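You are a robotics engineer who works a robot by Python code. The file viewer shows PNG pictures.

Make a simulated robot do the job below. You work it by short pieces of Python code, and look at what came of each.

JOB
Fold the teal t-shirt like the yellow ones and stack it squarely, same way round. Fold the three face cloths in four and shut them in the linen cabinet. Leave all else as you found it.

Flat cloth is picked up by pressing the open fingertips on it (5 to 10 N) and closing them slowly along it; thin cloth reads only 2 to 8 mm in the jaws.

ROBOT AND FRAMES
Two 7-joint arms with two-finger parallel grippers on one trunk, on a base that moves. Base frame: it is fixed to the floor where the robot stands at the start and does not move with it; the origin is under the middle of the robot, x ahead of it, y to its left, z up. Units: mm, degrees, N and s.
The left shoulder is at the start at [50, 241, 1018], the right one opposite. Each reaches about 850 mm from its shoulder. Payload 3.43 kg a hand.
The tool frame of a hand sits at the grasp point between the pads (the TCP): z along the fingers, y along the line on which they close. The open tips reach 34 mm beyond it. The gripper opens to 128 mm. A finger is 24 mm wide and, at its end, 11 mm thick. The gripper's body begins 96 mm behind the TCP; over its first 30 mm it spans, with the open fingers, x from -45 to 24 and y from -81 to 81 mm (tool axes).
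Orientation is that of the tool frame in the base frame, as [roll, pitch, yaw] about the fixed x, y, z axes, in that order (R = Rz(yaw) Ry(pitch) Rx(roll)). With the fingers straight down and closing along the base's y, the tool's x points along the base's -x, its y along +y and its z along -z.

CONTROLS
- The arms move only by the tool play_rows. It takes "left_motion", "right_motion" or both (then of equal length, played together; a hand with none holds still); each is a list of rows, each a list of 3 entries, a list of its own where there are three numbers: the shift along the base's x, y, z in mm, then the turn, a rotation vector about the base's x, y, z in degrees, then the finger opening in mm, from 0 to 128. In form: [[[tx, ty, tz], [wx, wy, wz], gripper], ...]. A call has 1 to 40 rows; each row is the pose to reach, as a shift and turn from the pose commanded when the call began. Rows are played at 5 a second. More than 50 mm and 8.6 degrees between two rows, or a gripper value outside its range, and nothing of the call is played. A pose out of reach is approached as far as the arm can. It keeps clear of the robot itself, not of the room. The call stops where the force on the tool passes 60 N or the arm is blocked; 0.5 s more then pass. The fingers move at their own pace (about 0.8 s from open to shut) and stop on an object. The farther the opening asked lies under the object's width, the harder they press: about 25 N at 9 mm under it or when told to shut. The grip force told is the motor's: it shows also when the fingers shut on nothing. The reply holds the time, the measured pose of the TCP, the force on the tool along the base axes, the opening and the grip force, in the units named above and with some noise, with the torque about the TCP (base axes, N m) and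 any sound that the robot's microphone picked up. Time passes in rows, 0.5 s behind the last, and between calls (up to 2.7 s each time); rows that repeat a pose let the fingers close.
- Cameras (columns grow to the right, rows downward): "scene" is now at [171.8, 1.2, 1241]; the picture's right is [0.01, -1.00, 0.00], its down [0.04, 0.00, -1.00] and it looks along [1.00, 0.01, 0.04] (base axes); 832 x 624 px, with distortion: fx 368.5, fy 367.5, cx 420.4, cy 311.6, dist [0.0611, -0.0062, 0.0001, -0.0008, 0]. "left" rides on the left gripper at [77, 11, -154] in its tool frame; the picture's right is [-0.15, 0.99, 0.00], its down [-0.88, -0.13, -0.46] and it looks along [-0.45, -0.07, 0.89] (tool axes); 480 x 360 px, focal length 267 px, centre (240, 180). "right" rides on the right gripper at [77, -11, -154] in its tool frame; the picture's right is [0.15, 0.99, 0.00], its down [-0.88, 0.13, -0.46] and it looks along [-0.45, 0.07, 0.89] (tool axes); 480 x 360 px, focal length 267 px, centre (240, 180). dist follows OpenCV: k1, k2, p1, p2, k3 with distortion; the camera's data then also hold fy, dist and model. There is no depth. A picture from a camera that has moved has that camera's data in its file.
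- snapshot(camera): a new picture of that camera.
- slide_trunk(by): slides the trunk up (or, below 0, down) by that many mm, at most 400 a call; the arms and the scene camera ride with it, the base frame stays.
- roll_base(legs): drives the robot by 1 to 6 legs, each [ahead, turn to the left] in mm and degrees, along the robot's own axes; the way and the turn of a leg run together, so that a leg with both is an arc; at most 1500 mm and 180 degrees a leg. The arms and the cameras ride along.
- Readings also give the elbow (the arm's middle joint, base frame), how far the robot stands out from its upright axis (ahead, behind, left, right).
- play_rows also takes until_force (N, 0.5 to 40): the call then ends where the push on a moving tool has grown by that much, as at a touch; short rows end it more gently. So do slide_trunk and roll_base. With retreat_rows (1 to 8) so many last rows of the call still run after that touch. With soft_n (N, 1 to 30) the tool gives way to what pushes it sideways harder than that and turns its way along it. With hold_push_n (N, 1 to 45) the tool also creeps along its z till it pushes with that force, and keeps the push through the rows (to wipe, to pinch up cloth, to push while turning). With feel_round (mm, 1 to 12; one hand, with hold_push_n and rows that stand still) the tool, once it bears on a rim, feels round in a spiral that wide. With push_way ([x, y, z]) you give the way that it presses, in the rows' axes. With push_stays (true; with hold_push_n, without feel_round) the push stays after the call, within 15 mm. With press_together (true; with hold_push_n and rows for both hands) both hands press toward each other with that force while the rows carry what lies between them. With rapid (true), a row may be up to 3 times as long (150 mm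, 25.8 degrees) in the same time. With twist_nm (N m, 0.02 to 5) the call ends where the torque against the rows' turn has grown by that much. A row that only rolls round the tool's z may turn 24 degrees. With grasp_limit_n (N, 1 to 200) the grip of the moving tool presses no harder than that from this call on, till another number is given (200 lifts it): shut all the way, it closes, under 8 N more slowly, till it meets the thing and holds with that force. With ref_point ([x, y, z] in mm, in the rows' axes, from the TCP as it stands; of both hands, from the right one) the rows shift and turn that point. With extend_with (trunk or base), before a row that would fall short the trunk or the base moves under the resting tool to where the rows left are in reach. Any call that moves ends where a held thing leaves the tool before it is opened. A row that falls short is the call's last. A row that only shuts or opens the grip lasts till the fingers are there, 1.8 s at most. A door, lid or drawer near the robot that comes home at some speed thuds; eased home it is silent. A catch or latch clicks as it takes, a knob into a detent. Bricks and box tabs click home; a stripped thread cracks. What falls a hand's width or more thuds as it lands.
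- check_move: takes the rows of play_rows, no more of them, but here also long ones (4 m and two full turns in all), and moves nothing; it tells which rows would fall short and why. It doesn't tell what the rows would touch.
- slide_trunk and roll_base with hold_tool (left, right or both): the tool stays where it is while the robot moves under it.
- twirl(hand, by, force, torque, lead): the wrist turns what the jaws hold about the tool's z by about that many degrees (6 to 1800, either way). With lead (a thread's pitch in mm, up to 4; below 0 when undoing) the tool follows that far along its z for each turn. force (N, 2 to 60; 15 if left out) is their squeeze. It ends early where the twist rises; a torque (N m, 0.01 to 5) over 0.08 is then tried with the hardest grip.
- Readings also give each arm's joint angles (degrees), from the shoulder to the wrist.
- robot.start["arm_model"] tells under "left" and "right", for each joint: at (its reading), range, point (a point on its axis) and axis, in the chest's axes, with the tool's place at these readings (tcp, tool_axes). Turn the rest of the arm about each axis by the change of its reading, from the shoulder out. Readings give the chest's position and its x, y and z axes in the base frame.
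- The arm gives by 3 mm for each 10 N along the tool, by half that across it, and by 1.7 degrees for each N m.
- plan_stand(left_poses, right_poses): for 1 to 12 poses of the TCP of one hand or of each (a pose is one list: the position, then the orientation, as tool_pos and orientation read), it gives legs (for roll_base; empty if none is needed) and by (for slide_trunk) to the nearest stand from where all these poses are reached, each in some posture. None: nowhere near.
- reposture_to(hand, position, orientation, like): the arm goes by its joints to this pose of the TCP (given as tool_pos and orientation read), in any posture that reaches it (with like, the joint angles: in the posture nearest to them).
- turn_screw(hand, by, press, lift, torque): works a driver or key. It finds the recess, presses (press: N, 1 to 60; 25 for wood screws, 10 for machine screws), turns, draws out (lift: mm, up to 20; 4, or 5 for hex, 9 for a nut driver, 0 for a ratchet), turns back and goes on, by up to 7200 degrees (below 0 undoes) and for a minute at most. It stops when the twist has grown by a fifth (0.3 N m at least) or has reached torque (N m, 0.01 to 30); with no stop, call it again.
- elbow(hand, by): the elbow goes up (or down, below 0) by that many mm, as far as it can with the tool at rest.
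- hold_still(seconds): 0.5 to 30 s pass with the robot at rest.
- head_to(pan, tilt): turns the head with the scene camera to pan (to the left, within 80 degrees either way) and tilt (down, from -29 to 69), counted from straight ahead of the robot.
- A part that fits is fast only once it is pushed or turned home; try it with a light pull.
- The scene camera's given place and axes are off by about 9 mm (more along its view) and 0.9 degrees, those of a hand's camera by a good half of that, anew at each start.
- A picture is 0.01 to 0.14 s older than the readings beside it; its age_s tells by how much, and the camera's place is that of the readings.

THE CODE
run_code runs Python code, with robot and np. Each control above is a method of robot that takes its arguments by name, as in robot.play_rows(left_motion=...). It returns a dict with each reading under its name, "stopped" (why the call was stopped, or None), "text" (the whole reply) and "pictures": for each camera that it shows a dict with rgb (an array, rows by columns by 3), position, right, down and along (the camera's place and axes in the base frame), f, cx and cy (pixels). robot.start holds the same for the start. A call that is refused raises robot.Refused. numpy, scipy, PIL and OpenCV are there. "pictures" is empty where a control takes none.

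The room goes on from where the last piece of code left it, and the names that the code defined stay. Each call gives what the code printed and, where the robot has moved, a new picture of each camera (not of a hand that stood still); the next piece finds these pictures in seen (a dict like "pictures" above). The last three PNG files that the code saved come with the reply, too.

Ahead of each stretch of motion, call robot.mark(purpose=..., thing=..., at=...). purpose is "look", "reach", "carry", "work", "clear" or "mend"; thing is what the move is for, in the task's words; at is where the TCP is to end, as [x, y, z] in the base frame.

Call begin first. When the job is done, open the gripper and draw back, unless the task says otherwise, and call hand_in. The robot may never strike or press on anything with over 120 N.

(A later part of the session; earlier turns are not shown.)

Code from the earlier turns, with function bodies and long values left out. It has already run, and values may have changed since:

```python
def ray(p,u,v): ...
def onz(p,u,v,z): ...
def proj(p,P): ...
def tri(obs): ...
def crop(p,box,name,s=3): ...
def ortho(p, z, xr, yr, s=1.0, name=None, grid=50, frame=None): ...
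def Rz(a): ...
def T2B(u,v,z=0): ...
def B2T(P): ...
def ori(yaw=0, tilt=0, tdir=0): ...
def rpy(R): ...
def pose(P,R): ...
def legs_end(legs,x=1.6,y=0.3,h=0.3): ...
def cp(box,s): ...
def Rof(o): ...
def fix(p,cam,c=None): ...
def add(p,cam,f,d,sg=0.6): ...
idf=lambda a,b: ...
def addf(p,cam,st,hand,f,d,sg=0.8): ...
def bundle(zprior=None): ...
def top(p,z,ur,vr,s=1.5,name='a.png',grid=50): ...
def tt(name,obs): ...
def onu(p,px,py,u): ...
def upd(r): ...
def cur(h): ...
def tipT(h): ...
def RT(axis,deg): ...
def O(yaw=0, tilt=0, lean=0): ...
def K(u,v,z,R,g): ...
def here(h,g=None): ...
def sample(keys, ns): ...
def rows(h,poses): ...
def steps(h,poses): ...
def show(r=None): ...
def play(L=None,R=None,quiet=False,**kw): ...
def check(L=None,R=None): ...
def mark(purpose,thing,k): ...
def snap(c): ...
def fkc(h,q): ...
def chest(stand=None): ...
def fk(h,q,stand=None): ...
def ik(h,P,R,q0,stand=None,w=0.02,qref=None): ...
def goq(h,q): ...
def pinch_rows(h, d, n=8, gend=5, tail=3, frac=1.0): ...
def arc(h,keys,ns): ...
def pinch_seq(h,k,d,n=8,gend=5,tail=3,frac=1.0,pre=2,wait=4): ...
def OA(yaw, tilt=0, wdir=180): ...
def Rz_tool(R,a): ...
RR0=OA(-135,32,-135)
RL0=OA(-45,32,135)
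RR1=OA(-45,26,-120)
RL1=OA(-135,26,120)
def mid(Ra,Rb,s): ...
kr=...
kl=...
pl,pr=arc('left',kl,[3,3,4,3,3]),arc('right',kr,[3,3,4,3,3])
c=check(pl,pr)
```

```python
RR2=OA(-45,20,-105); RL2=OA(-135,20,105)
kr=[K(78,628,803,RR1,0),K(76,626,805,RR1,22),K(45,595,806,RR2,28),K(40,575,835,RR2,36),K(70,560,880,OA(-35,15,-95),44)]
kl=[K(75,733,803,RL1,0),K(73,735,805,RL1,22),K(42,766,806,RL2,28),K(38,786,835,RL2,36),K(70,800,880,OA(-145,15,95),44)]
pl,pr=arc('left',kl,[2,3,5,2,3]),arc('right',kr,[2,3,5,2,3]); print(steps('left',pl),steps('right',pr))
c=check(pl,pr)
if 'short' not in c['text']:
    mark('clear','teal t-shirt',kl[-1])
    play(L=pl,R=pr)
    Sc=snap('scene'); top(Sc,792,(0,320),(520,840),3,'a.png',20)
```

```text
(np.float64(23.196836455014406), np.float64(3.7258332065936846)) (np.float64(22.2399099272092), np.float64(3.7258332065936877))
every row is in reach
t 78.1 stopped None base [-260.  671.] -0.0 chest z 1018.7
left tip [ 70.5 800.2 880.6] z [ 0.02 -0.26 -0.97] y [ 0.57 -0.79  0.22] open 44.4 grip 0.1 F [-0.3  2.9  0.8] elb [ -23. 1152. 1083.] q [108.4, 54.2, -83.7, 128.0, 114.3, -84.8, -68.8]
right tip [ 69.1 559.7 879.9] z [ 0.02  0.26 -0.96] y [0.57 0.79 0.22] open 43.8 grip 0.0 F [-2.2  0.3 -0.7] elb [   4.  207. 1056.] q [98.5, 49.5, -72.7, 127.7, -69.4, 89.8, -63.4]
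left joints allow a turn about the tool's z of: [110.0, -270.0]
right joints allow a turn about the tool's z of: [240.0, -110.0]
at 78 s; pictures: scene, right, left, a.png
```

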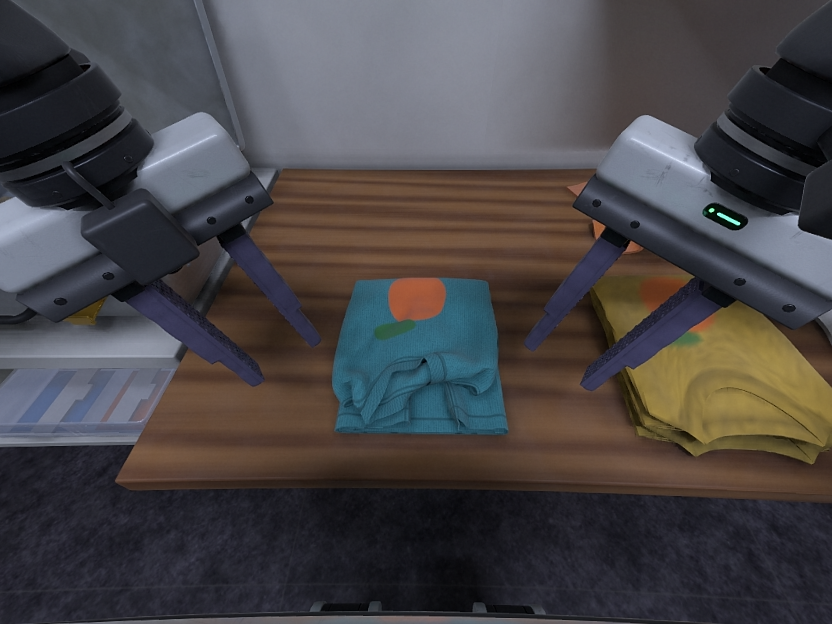

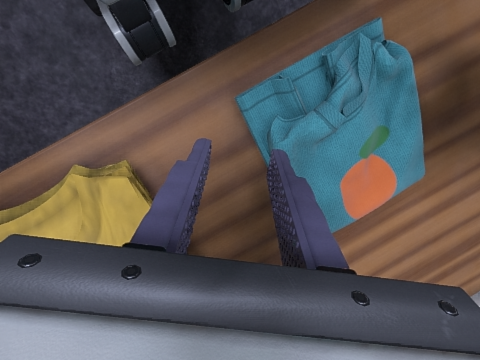

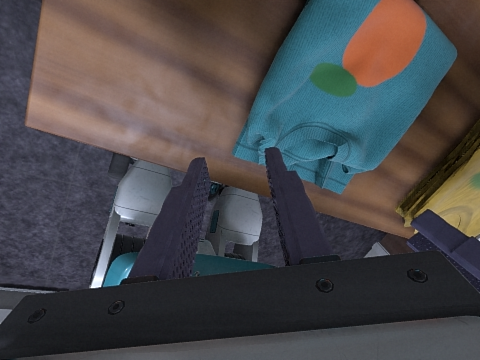

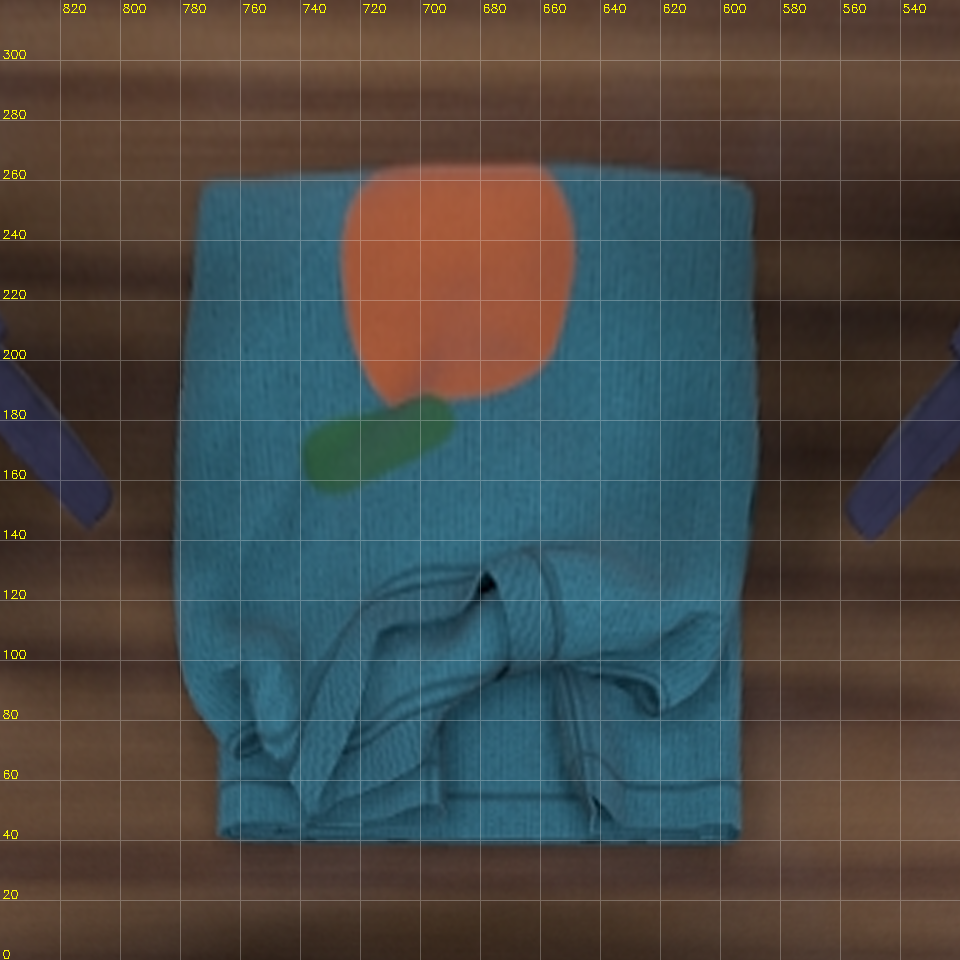

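```python
Sc=fix(seen['scene'],'scene');Rr=fix(seen['right'],'right'); Ll=fix(seen['left'],'left')
crop(Sc,(325,330,515,440),'a.png',7)
crop(Rr,(230,10,410,170),'b.png',6)
crop(Ll,(225,90,395,200),'c.png',7)
```

```text
at 78 s; pictures: a.png, b.png, c.png
```

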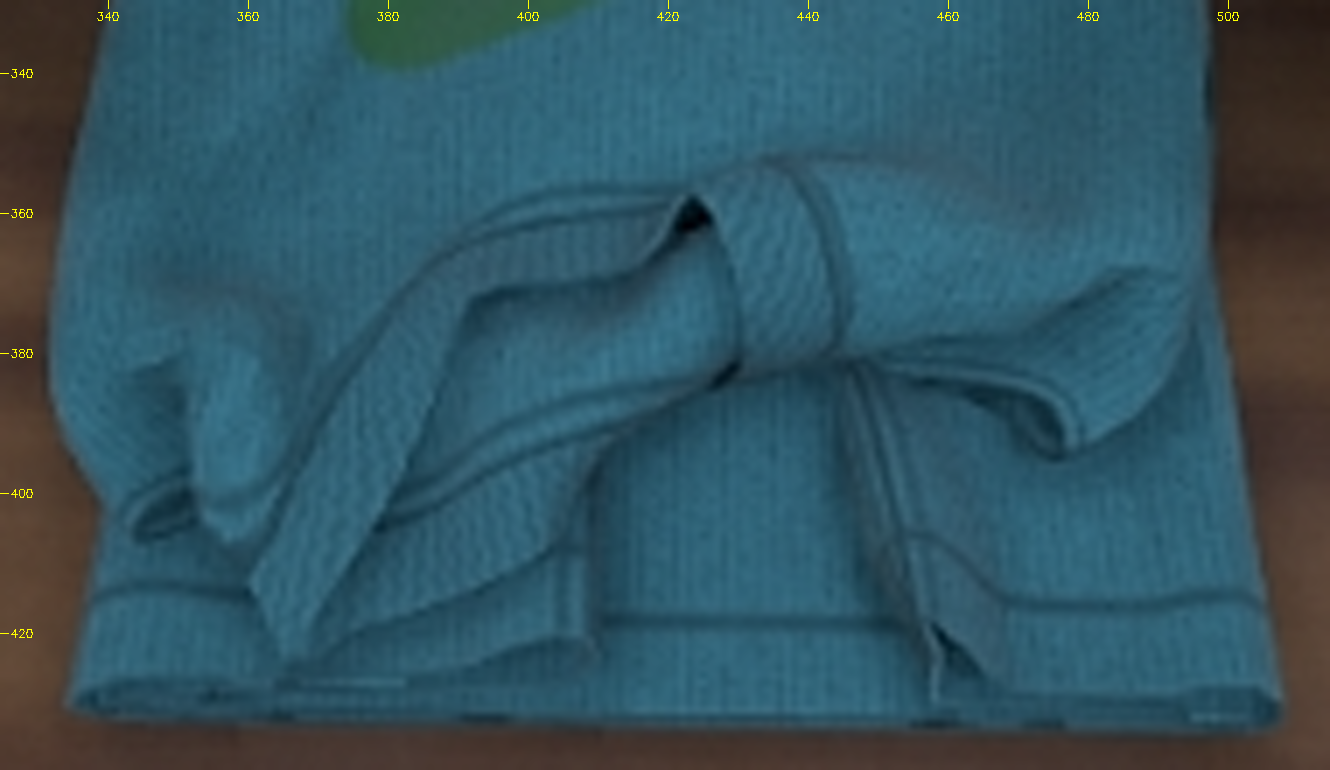

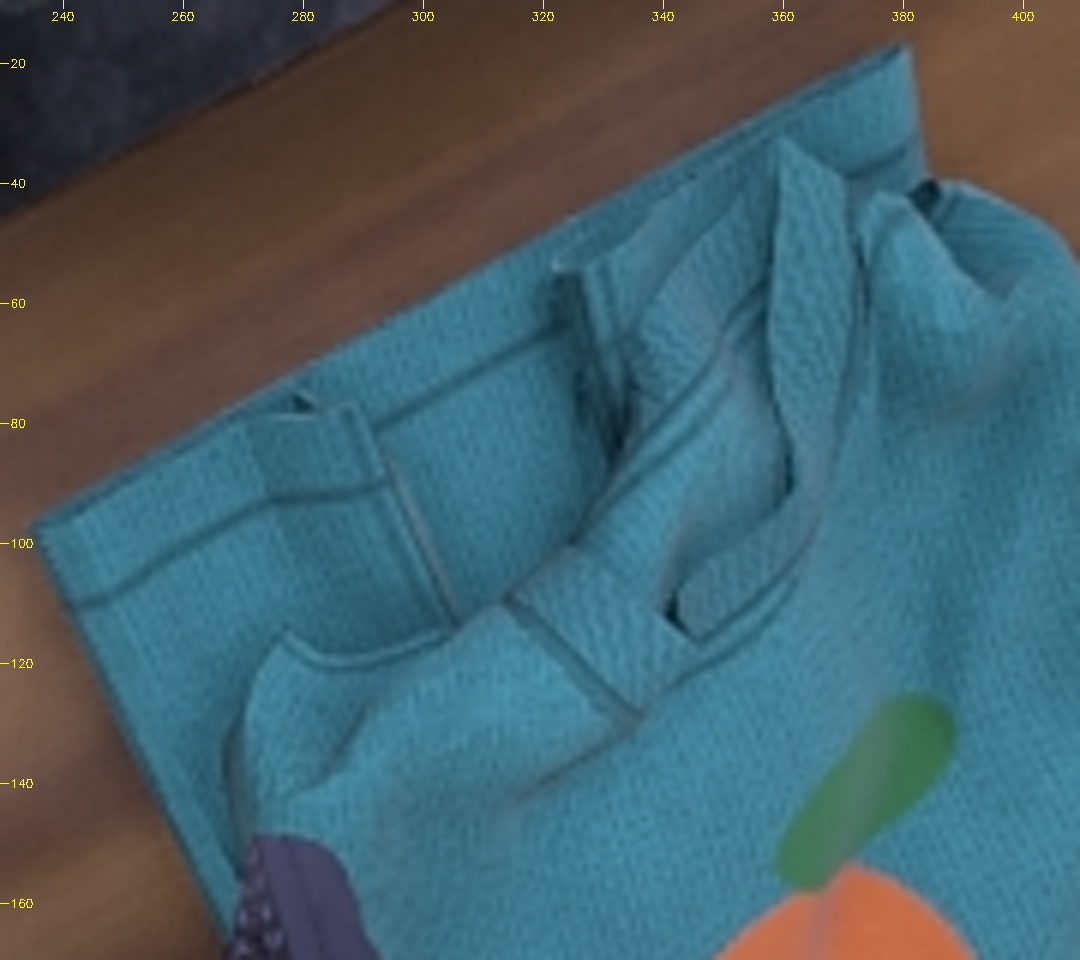

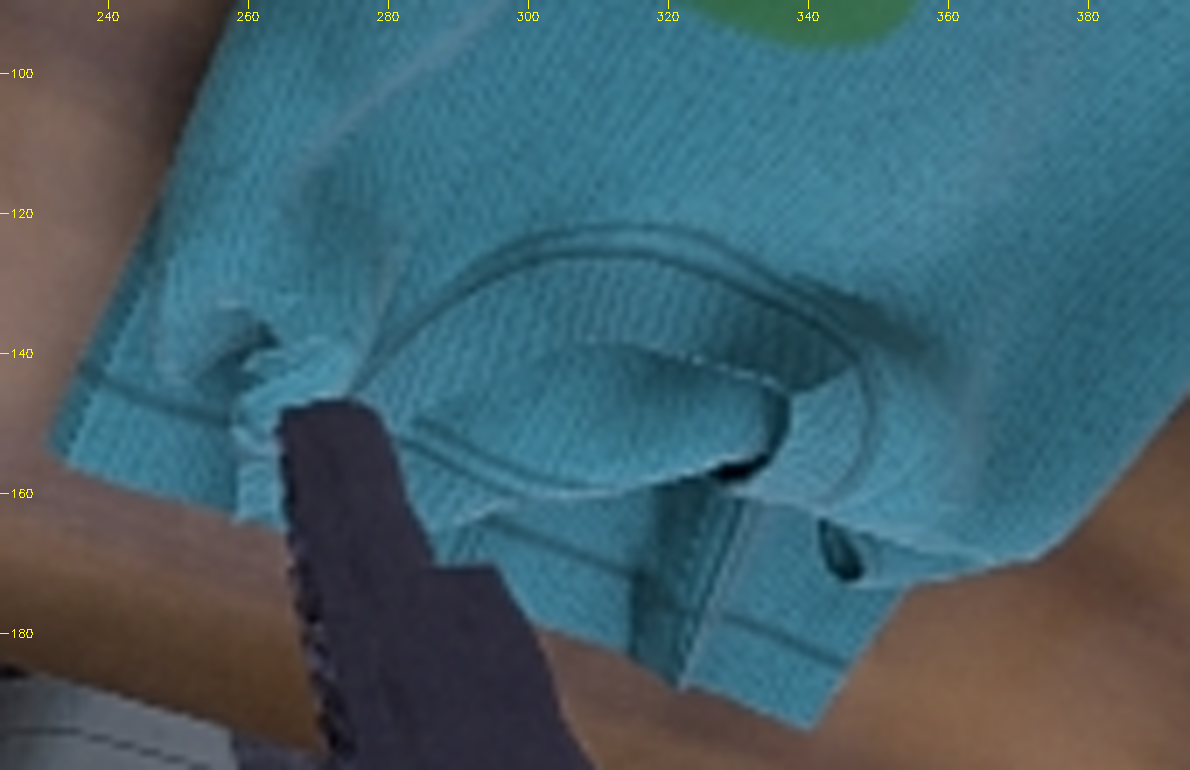

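```python
fs=cp((325,330),7);fr=cp((230,10),6);fl=cp((225,90),7)
tt('horn tip',[(Sc,*fs(1065,455)),(Rr,*fr(287,632)),(Ll,*fl(855,583))])
tt('band near',[(Sc,*fs(840,355)),(Rr,*fr(508,597)),(Ll,*fl(830,497))])
tt('band top',[(Sc,*fs(800,170)),(Rr,*fr(638,715)),(Ll,*fl(862,365))])
tt('band inner top',[(Sc,*fs(695,195)),(Rr,*fr(690,637)),(Ll,*fl(785,392))])
tt('left tip',[(Sc,*fs(297,664)),(Rr,*fr(782,137)),(Ll,*fl(237,522))])
tt('hem R',[(Sc,*fs(1280,715)),(Rr,*fr(30,528)),(Ll,*fl(810,730))])
tt('hem L',[(Sc,*fs(68,700)),(Rr,*fr(905,45)),(Ll,*fl(48,452))])
tt('left horn',[(Sc,*fs(135,525)),(Rr,*fr(945,183)),(Ll,*fl(175,385))])
tt('leaf',[(Sc,394,330),(Rr,374,141),(Ll,333,80)])
tt('far R',[(Sc,488,281),(Rr,342,230),(Ll,457,53)])
```

```text
horn tip [ 78.  621.2 801.9] [1.3, 0.7, 2.0]
band near [ 90.  653.8 814.2] [3.7, 2.7, 6.3]
band top [115.8 664.1 820.3] [2.7, 2.3, 1.3]
band inner top [107.9 677.9 823.2] [0.7, 1.4, 0.7]
left tip [ 47.3 735.3 794.5] [0.5, 0.5, 0.4]
hem R [ 43.5 592.  788.2] [1.0, 0.5, 1.0]
hem L [ 45.3 768.4 786.2] [0.6, 0.4, 0.3]
left horn [ 67.  759.9 798.8] [0.7, 0.1, 0.7]
leaf [162.3 713.5 803.5] [0.8, 0.4, 0.9]
far R [229.9 615.2 827.4] [19.5, 14.8, 9.2]
at 78 s; pictures: none, as the robot has not moved
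```

```python
k0=K(60,672,796,O(-90),25)
pl=arc('left',[K(50,715,850,OA(-108,5,95),32),K(56,675,815,O(-90),25),k0],[5,3,2]); print(steps('left',pl))
c=check(pl)
if 'short' not in c['text']:
    mark('reach','teal t-shirt, hem',k0)
    play(L=pl)
    Ll=snap('left'); top(Ll,782,(0,140),(600,760),5,'a.png',10)
```

```text
(np.float64(21.780853473432998), np.float64(7.687760287884505))
every row is in reach
t 80.4 stopped None base [-260.  671.] -0.0 chest z 1018.3
left tip [ 59.9 672.  795.4] z [-0.    0.01 -1.  ] y [ 1.  0. -0.] open 25.3 grip 0.0 F [-1.7  0.1  0.6] elb [  78.  964. 1127.] q [111.5, 13.1, -100.5, 114.1, 107.5, -77.3, 7.2]
right tip [ 69.3 559.7 879.6] z [ 0.02  0.26 -0.96] y [0.57 0.79 0.23] open 43.8 grip 0.1 F [-1.2  0.1  0.6] elb [   4.  207. 1056.] q [98.6, 49.5, -72.7, 127.8, -69.5, 89.8, -63.2]
left joints allow a turn about the tool's z of: [180.0, -200.0]
at 80 s; pictures: scene, left, a.png
```

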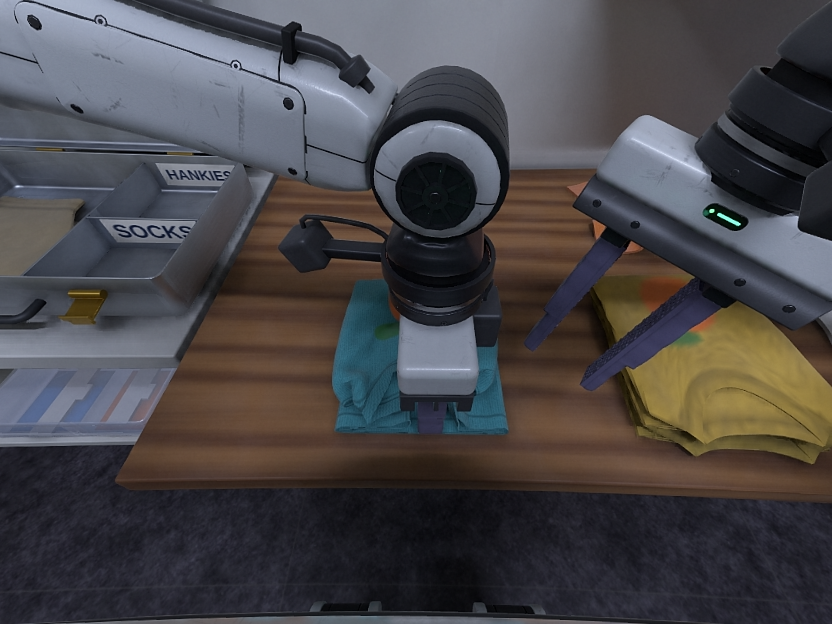

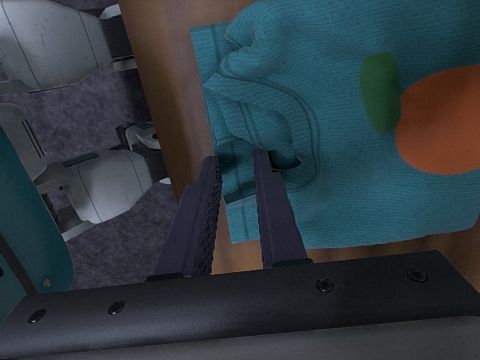

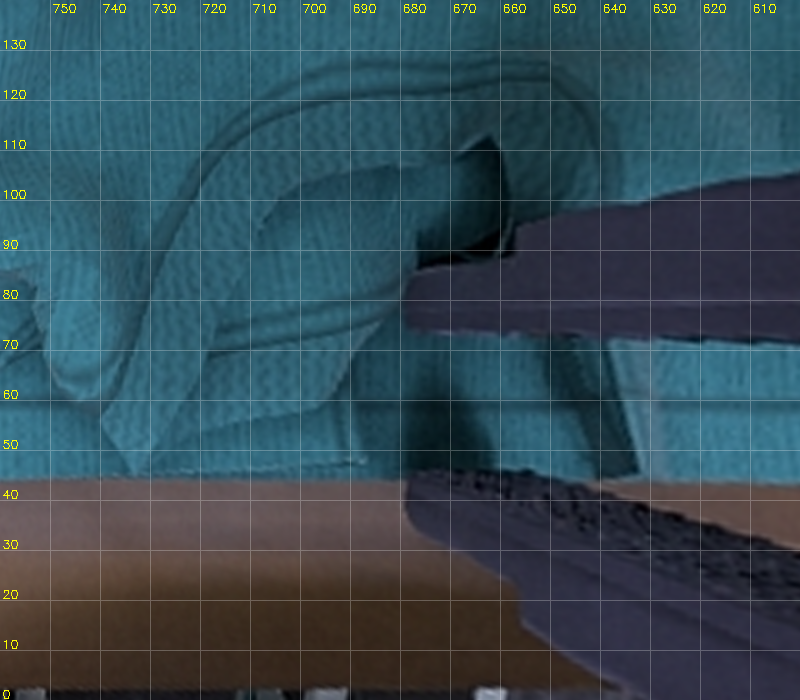

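```python
kl=K(63,670,783,O(-90),25)
mark('reach','teal t-shirt, hem',kl)
r=play(L=pinch_seq('left',kl,[1,0,0],n=6,frac=0),hold_push_n=7,push_way=[0,0,-1])
if r['left_opening']>1.5:
    mark('carry','teal t-shirt, to the table edge',K(-16,670,786,O(-90),0))
    t=tipT('left')
    play(L=arc('left',[K(t[0]-8,t[1],t[2]+7,O(-90),0)],[2]),quiet=True)
    r=upd(robot.roll_base(legs=[[-72,0]])); show(r)
    Sc=snap('scene'); top(Sc,792,(-80,240),(520,840),3,'a.png',20)
```

```text
t 85.2 stopped None base [-260.  671.] -0.0 chest z 1018.3
left tip [ 63.5 669.1 782. ] z [ 0.01  0.   -1.  ] y [1.   0.   0.01] open 2.5 grip 25.0 F [0.8 2.8 7.4] elb [  81.  962. 1119.] q [109.9, 12.7, -101.6, 113.9, 105.1, -76.1, 7.5]
right tip [ 69.3 559.9 880.1] z [ 0.02  0.26 -0.96] y [0.57 0.79 0.23] open 43.8 grip 0.0 F [-1.2 -0.1  0.5] elb [   4.  207. 1056.] q [98.6, 49.5, -72.7, 127.7, -69.4, 89.8, -63.2]
left joints allow a turn about the tool's z of: [180.0, -200.0]
t 87.2 stopped None base [-329.  670.] -0.1 chest z 1018.3
left tip [-16.2 669.6 786.4] z [-0.  0. -1.] y [ 1.   -0.01 -0.  ] open 2.4 grip 24.8 F [-1.   0.8 -0.3] elb [   9.  962. 1121.] q [110.3, 12.9, -100.8, 115.1, 106.0, -76.5, 8.0]
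right tip [ -1.6 559.8 880.2] z [ 0.02  0.26 -0.96] y [0.57 0.79 0.23] open 43.8 grip 0.1 F [-1.4 -0.   0.2] elb [ -67.  207. 1056.] q [98.6, 49.5, -72.7, 127.7, -69.4, 89.8, -63.2]
at 87 s; pictures: scene, right, left, a.png
```

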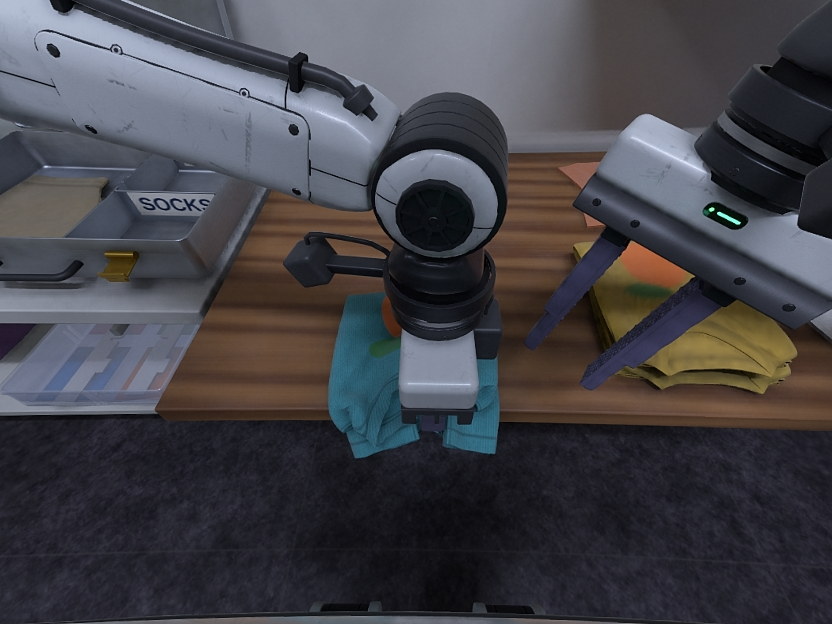

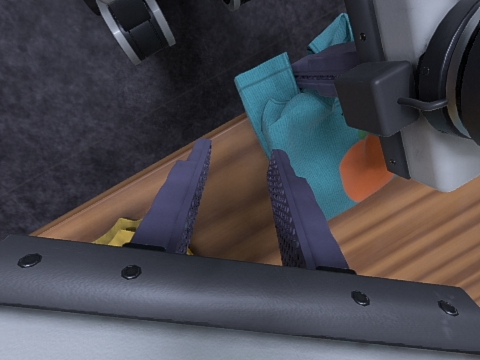

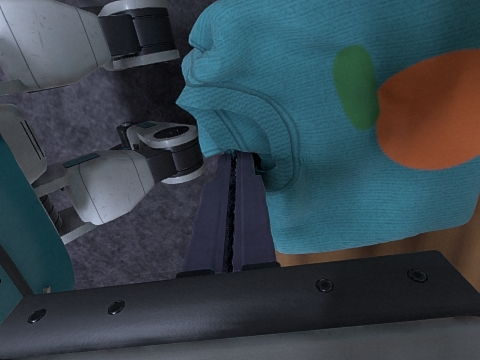

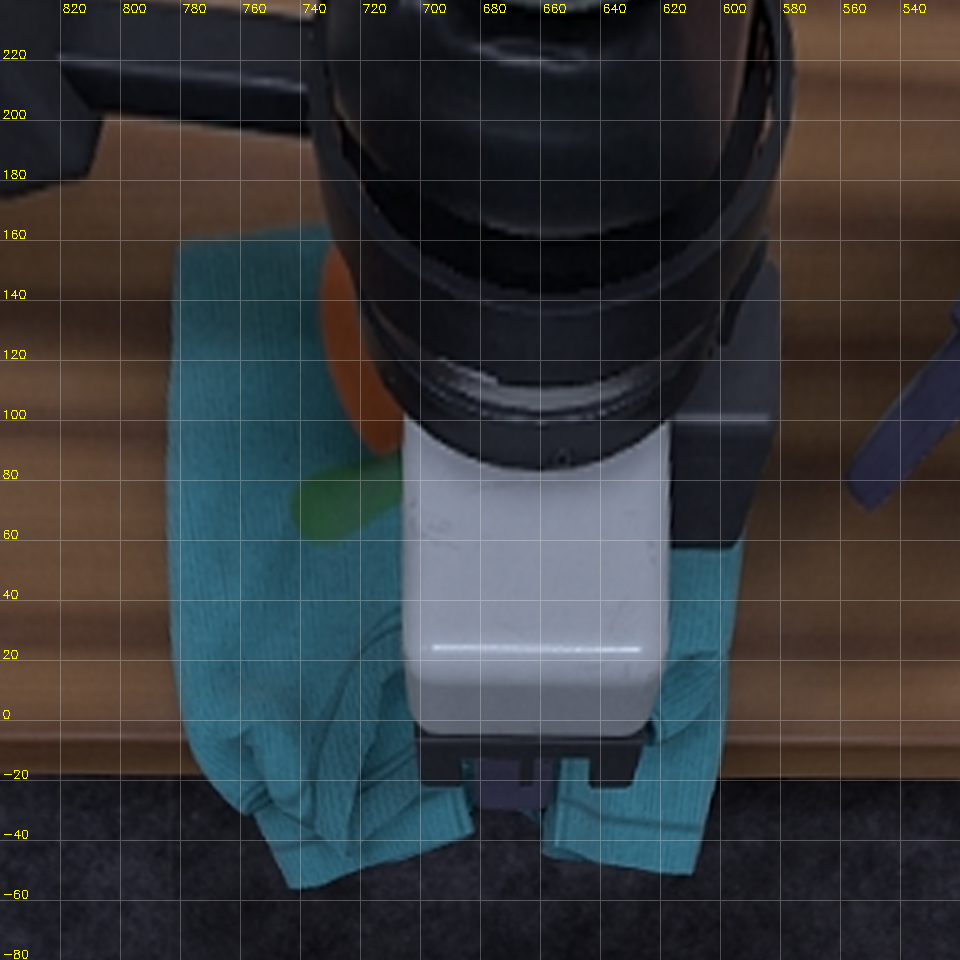

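```python
pl=arc('left',[K(-24,670,786,O(-90),18),K(-28,680,825,O(-90,0,3),22),K(-10,790,880,O(-90,0,18),30)],[2,3,4])
mark('clear','teal t-shirt',pl[-1])
play(L=pl)
Sc=snap('scene');Rr=snap('right');Ll=snap('left')
crop(Sc,(315,285,525,470),'a.png',5)
crop(Rr,(215,10,435,230),'b.png',4)
```

```text
t 90.2 stopped None base [-329.  670.] -0.1 chest z 1017.9
left tip [ -9.5 789.7 879.9] z [ 0.   -0.31 -0.95] y [1. 0. 0.] open 30.4 grip 0.1 F [ 0.3  0.7 -0.6] elb [-102. 1155. 1091.] q [112.1, 55.3, -88.2, 129.3, 116.8, -79.8, -14.4]
right tip [ -1.9 559.8 880. ] z [ 0.02  0.26 -0.97] y [0.57 0.79 0.22] open 43.8 grip 0.0 F [-0.9  0.1  0.1] elb [ -67.  207. 1056.] q [98.6, 49.4, -72.7, 127.6, -69.4, 89.9, -63.2]
left joints allow a turn about the tool's z of: [160.0, -210.0]
at 90 s; pictures: scene, left, a.png, b.png
```

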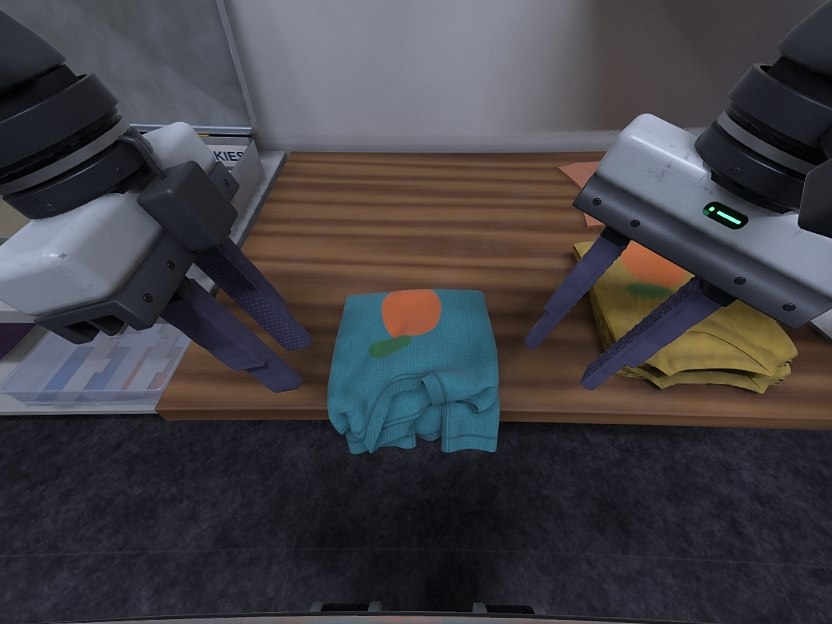

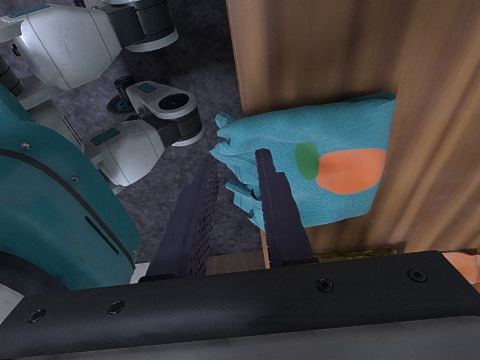

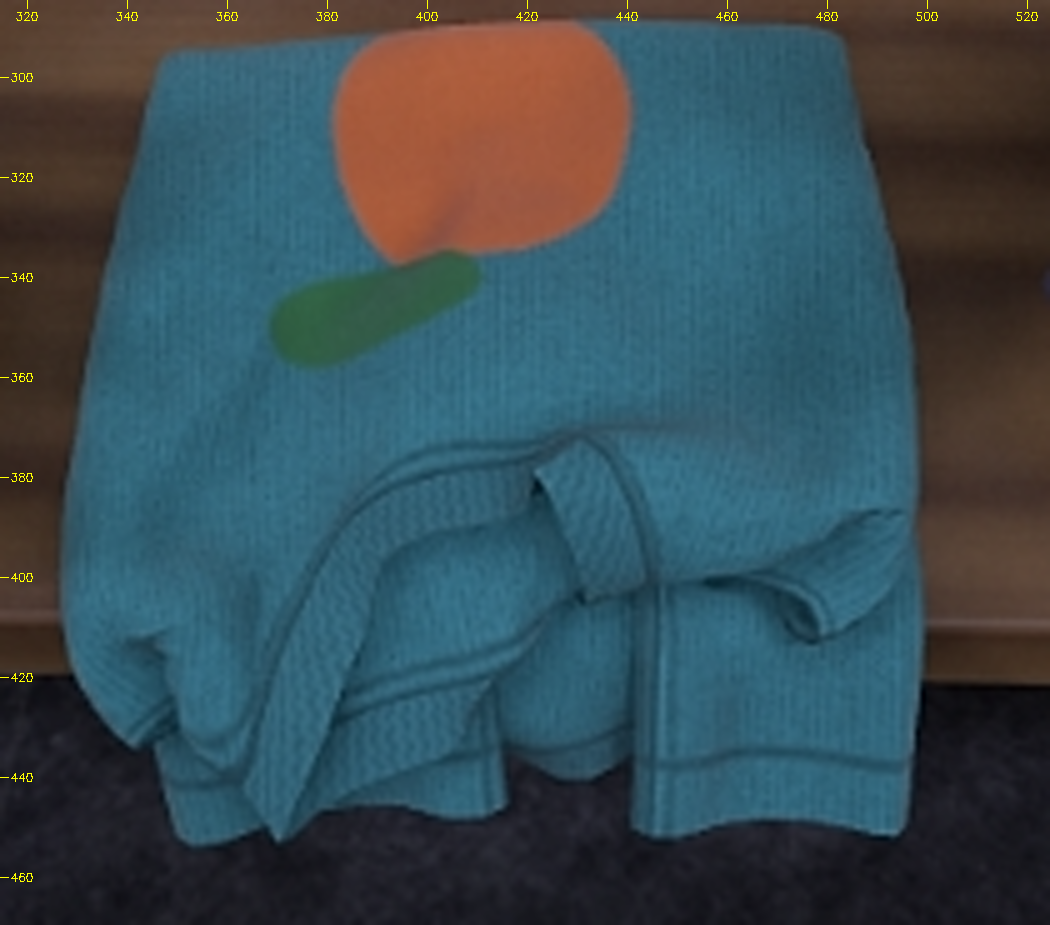

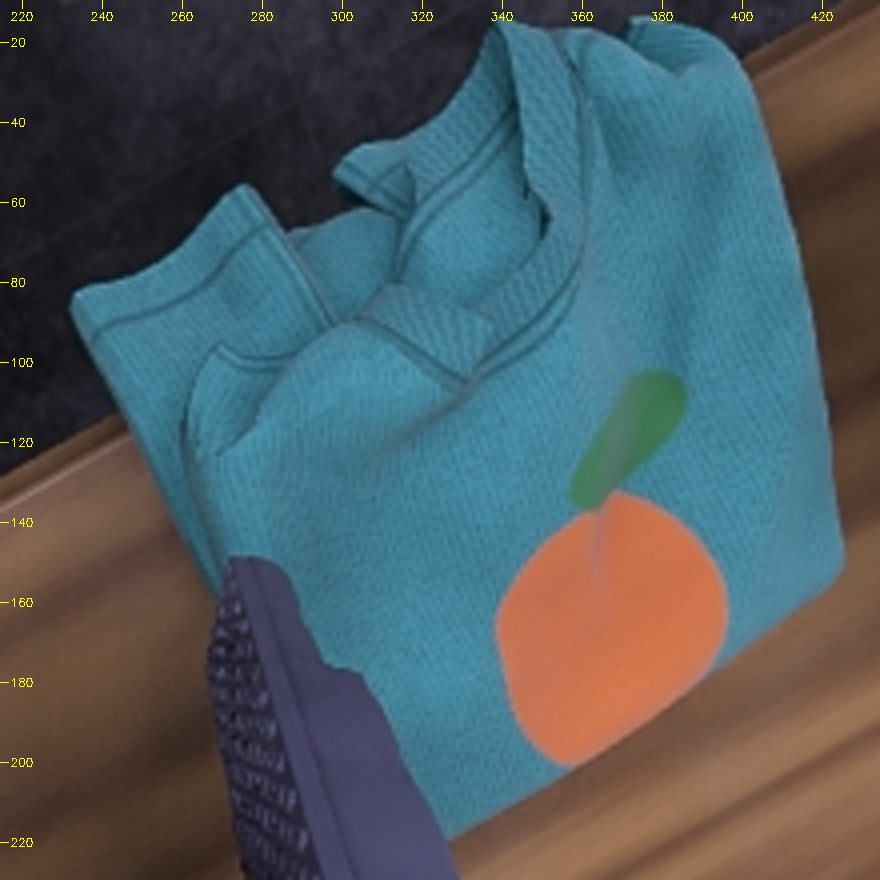

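```python
fs=cp((315,285),5);fr=cp((215,10),4)
hp=tt('horn tip',[(Sc,*fs(820,642)),(Rr,*fr(220,343))])
hb=tt('horn base',[(Sc,*fs(900,512)),(Rr,*fr(217,453))])
tt('hemR',[(Sc,*fs(905,835)),(Rr,*fr(73,297))])
tt('flapR',[(Sc,*fs(640,837)),(Rr,*fr(245,183))])
tt('flapL',[(Sc,*fs(505,812)),(Rr,*fr(333,170))])
tt('left tip',[(Sc,*fs(283,842)),(Rr,*fr(497,22)),(Ll,208,152)])
tt('left horn',[(Sc,*fs(135,748)),(Rr,*fr(632,18)),(Ll,218,112)])
tt('band top',[(Sc,*fs(588,437)),(Rr,*fr(470,385))])
tt('farL',[(Sc,*fs(165,53)),(Rr,*fr(843,565)),(Ll,396,94)])
```

```text
horn tip [-14.6 622.2 800.6] [0.2, 0.2]
horn base [  4.6 606.  818.3] [0.2, 0.2]
hemR [-36.5 601.8 756.9] [0.3, 0.3]
flapR [-40.2 657.6 762.2] [0.4, 0.4]
flapL [-30.8 686.4 752. ] [0.2, 0.2]
left tip [-47.2 729.4 779. ] [0.5, 1.1, 0.8]
left horn [-26.6 770.2 768. ] [6.2, 3.8, 3.4]
band top [ 20.  669.2 822.2] [0.5, 0.5]
farL [150.4 780.5 797.2] [2.7, 2.4, 1.0]
at 90 s; pictures: none, as the robot has not moved
```

```python
Rh=OA(-38,10,-128)
k0=K(-6,615,795,Rh,34)
mark('mend','teal t-shirt, tucked collar',k0)
pr=arc('right',[K(-7,610,835,Rh,34),k0,K(-6,615,795,Rh,0),K(-6,615,795,Rh,0)],[4,3,3,2])
r=play(R=pr)
if r['right_opening']>1.2:
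    k1=K(-6,608,862,OA(-38,8,-100),0)
    mark('mend','teal t-shirt, tucked collar',k1)
    play(R=arc('right',[k1],[5]))
Sc=snap('scene');Rr=snap('right');Ll=snap('left')
crop(Sc,(315,285,555,470),'a.png',5)
```

```text
t 98.4 stopped None base [-329.  670.] -0.1 chest z 1017.9
left tip [ -9.5 789.8 879.8] z [ 0.   -0.31 -0.95] y [1. 0. 0.] open 30.4 grip 0.1 F [-0.9  1.2 -0.5] elb [-102. 1155. 1091.] q [112.1, 55.3, -88.2, 129.3, 116.8, -79.8, -14.4]
right tip [ -5.8 615.2 795.6] z [ 0.11  0.14 -0.98] y [0.61 0.78 0.18] open 4.0 grip 5.2 F [-0.7  0.3  2.3] elb [ -10.  279. 1042.] q [94.8, 32.9, -84.9, 131.1, -89.4, 86.1, -43.3]
right joints allow a turn about the tool's z of: [210.0, -120.0]
t 99.8 stopped None base [-329.  670.] -0.1 chest z 1018.6
left tip [ -9.5 790.  879.8] z [ 0.   -0.31 -0.95] y [1. 0. 0.] open 30.4 grip 0.2 F [-0.6  1.2  0. ] elb [-102. 1156. 1091.] q [112.0, 55.3, -88.2, 129.3, 116.7, -79.7, -14.4]
right tip [ -6.  608.4 862. ] z [ 0.02  0.13 -0.99] y [0.61 0.78 0.12] open 4.0 grip 5.1 F [-1.   0.2 -2. ] elb [ -16.  276. 1074.] q [100.9, 33.2, -78.0, 123.7, -74.0, 92.0, -49.3]
right joints allow a turn about the tool's z of: [270.0, -120.0]
at 100 s; pictures: scene, right, a.png
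```

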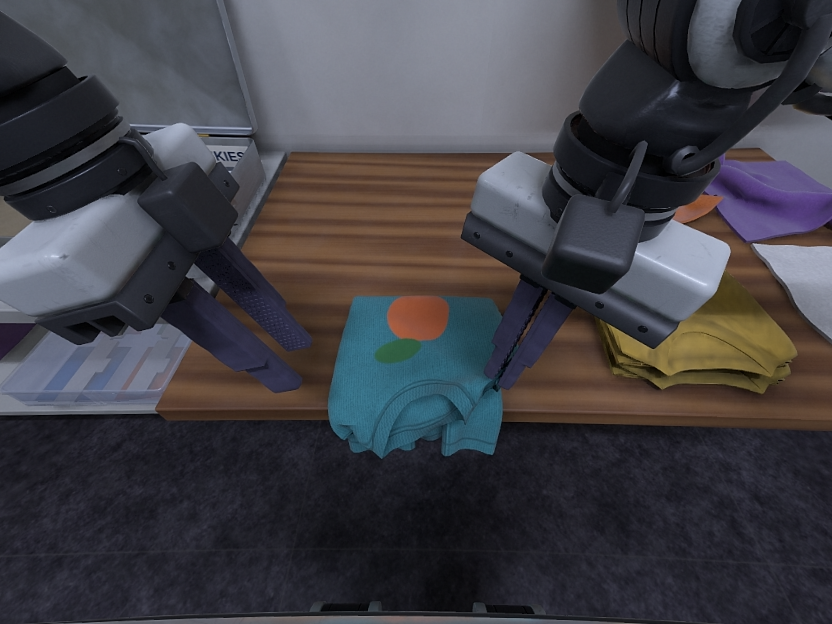

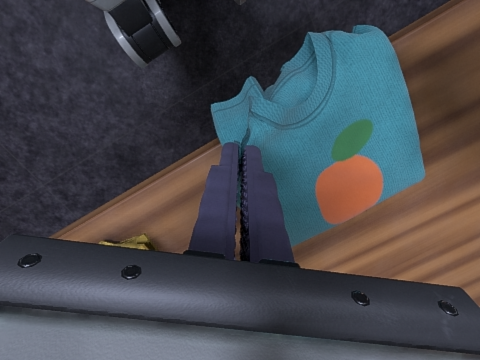

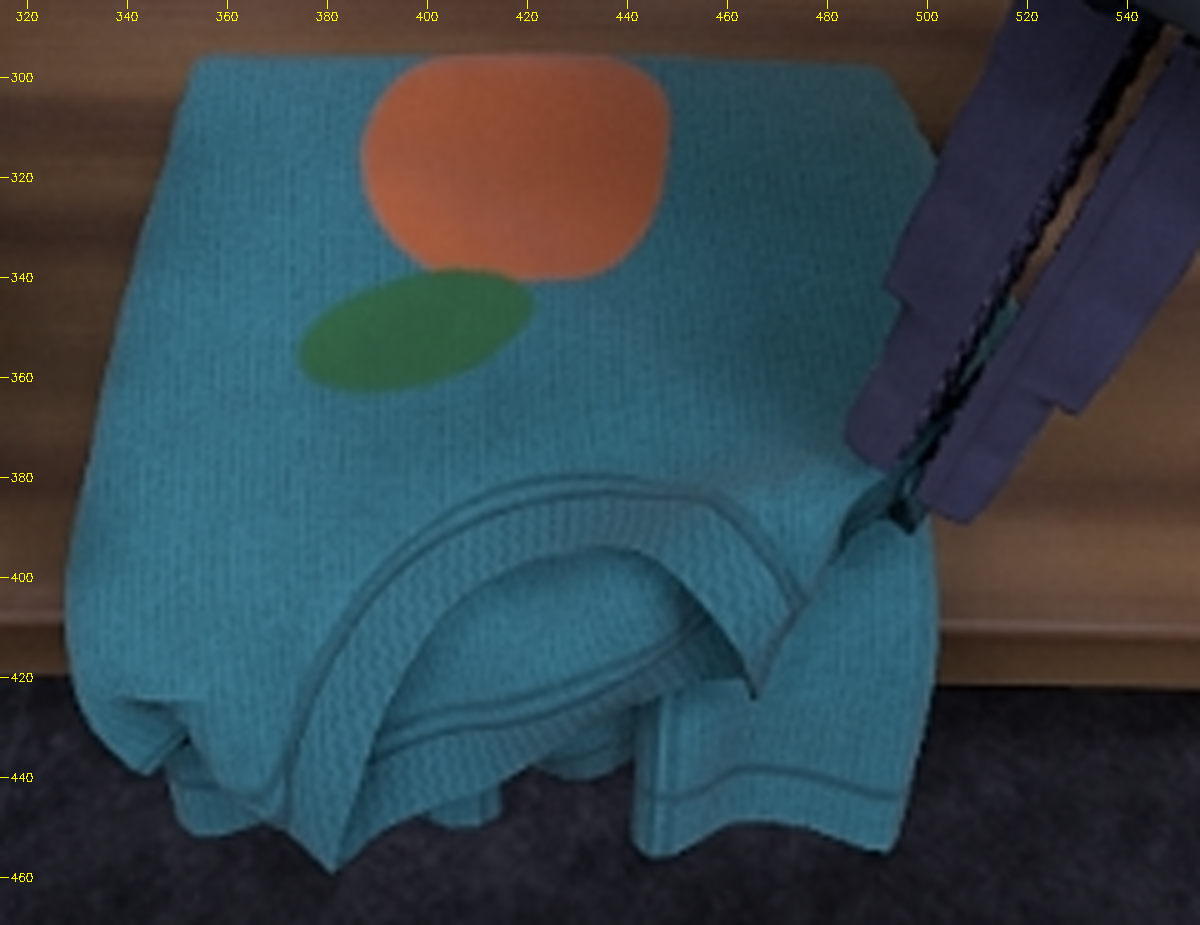

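```python
R1=OA(-38,8,-100)
pr=arc('right',[K(-19,605,828,R1,0),K(-24,604,792,R1,0),K(-24,604,792,R1,22),K(-32,595,825,R1,26),K(-40,560,865,OA(-45,20,-130),36)],[3,3,2,3,3])
mark('mend','teal t-shirt, right shoulder',pr[5])
play(R=pr)
Sc=snap('scene');Rr=snap('right');Ll=snap('left')
crop(Sc,(315,285,555,470),'a.png',5)
crop(Ll,(190,70,410,250),'b.png',5)
```

```text
t 103.5 stopped None base [-329.  670.] -0.0 chest z 1019.0
left tip [ -9.5 789.8 879.8] z [ 0.   -0.31 -0.95] y [1. 0. 0.] open 30.4 grip 0.0 F [0.5 2.1 0. ] elb [-102. 1156. 1092.] q [112.0, 55.4, -88.3, 129.3, 116.7, -79.7, -14.4]
right tip [-37.4 567.1 858.1] z [ 0.18  0.25 -0.95] y [0.67 0.68 0.3 ] open 35.9 grip 0.0 F [-2.2  1.3 -0.8] elb [ -71.  205. 1062.] q [100.2, 50.1, -73.5, 143.8, -78.4, 85.4, -39.8]
right hand out of reach, approached as far as the arm can: row 14 (row 14: joint 4 at its end (1 is at the shoulder); short by 11.0 mm and 3.0 degrees)
right joints allow a turn about the tool's z of: [210.0, -130.0]
at 103 s; pictures: scene, right, a.png, b.png
```

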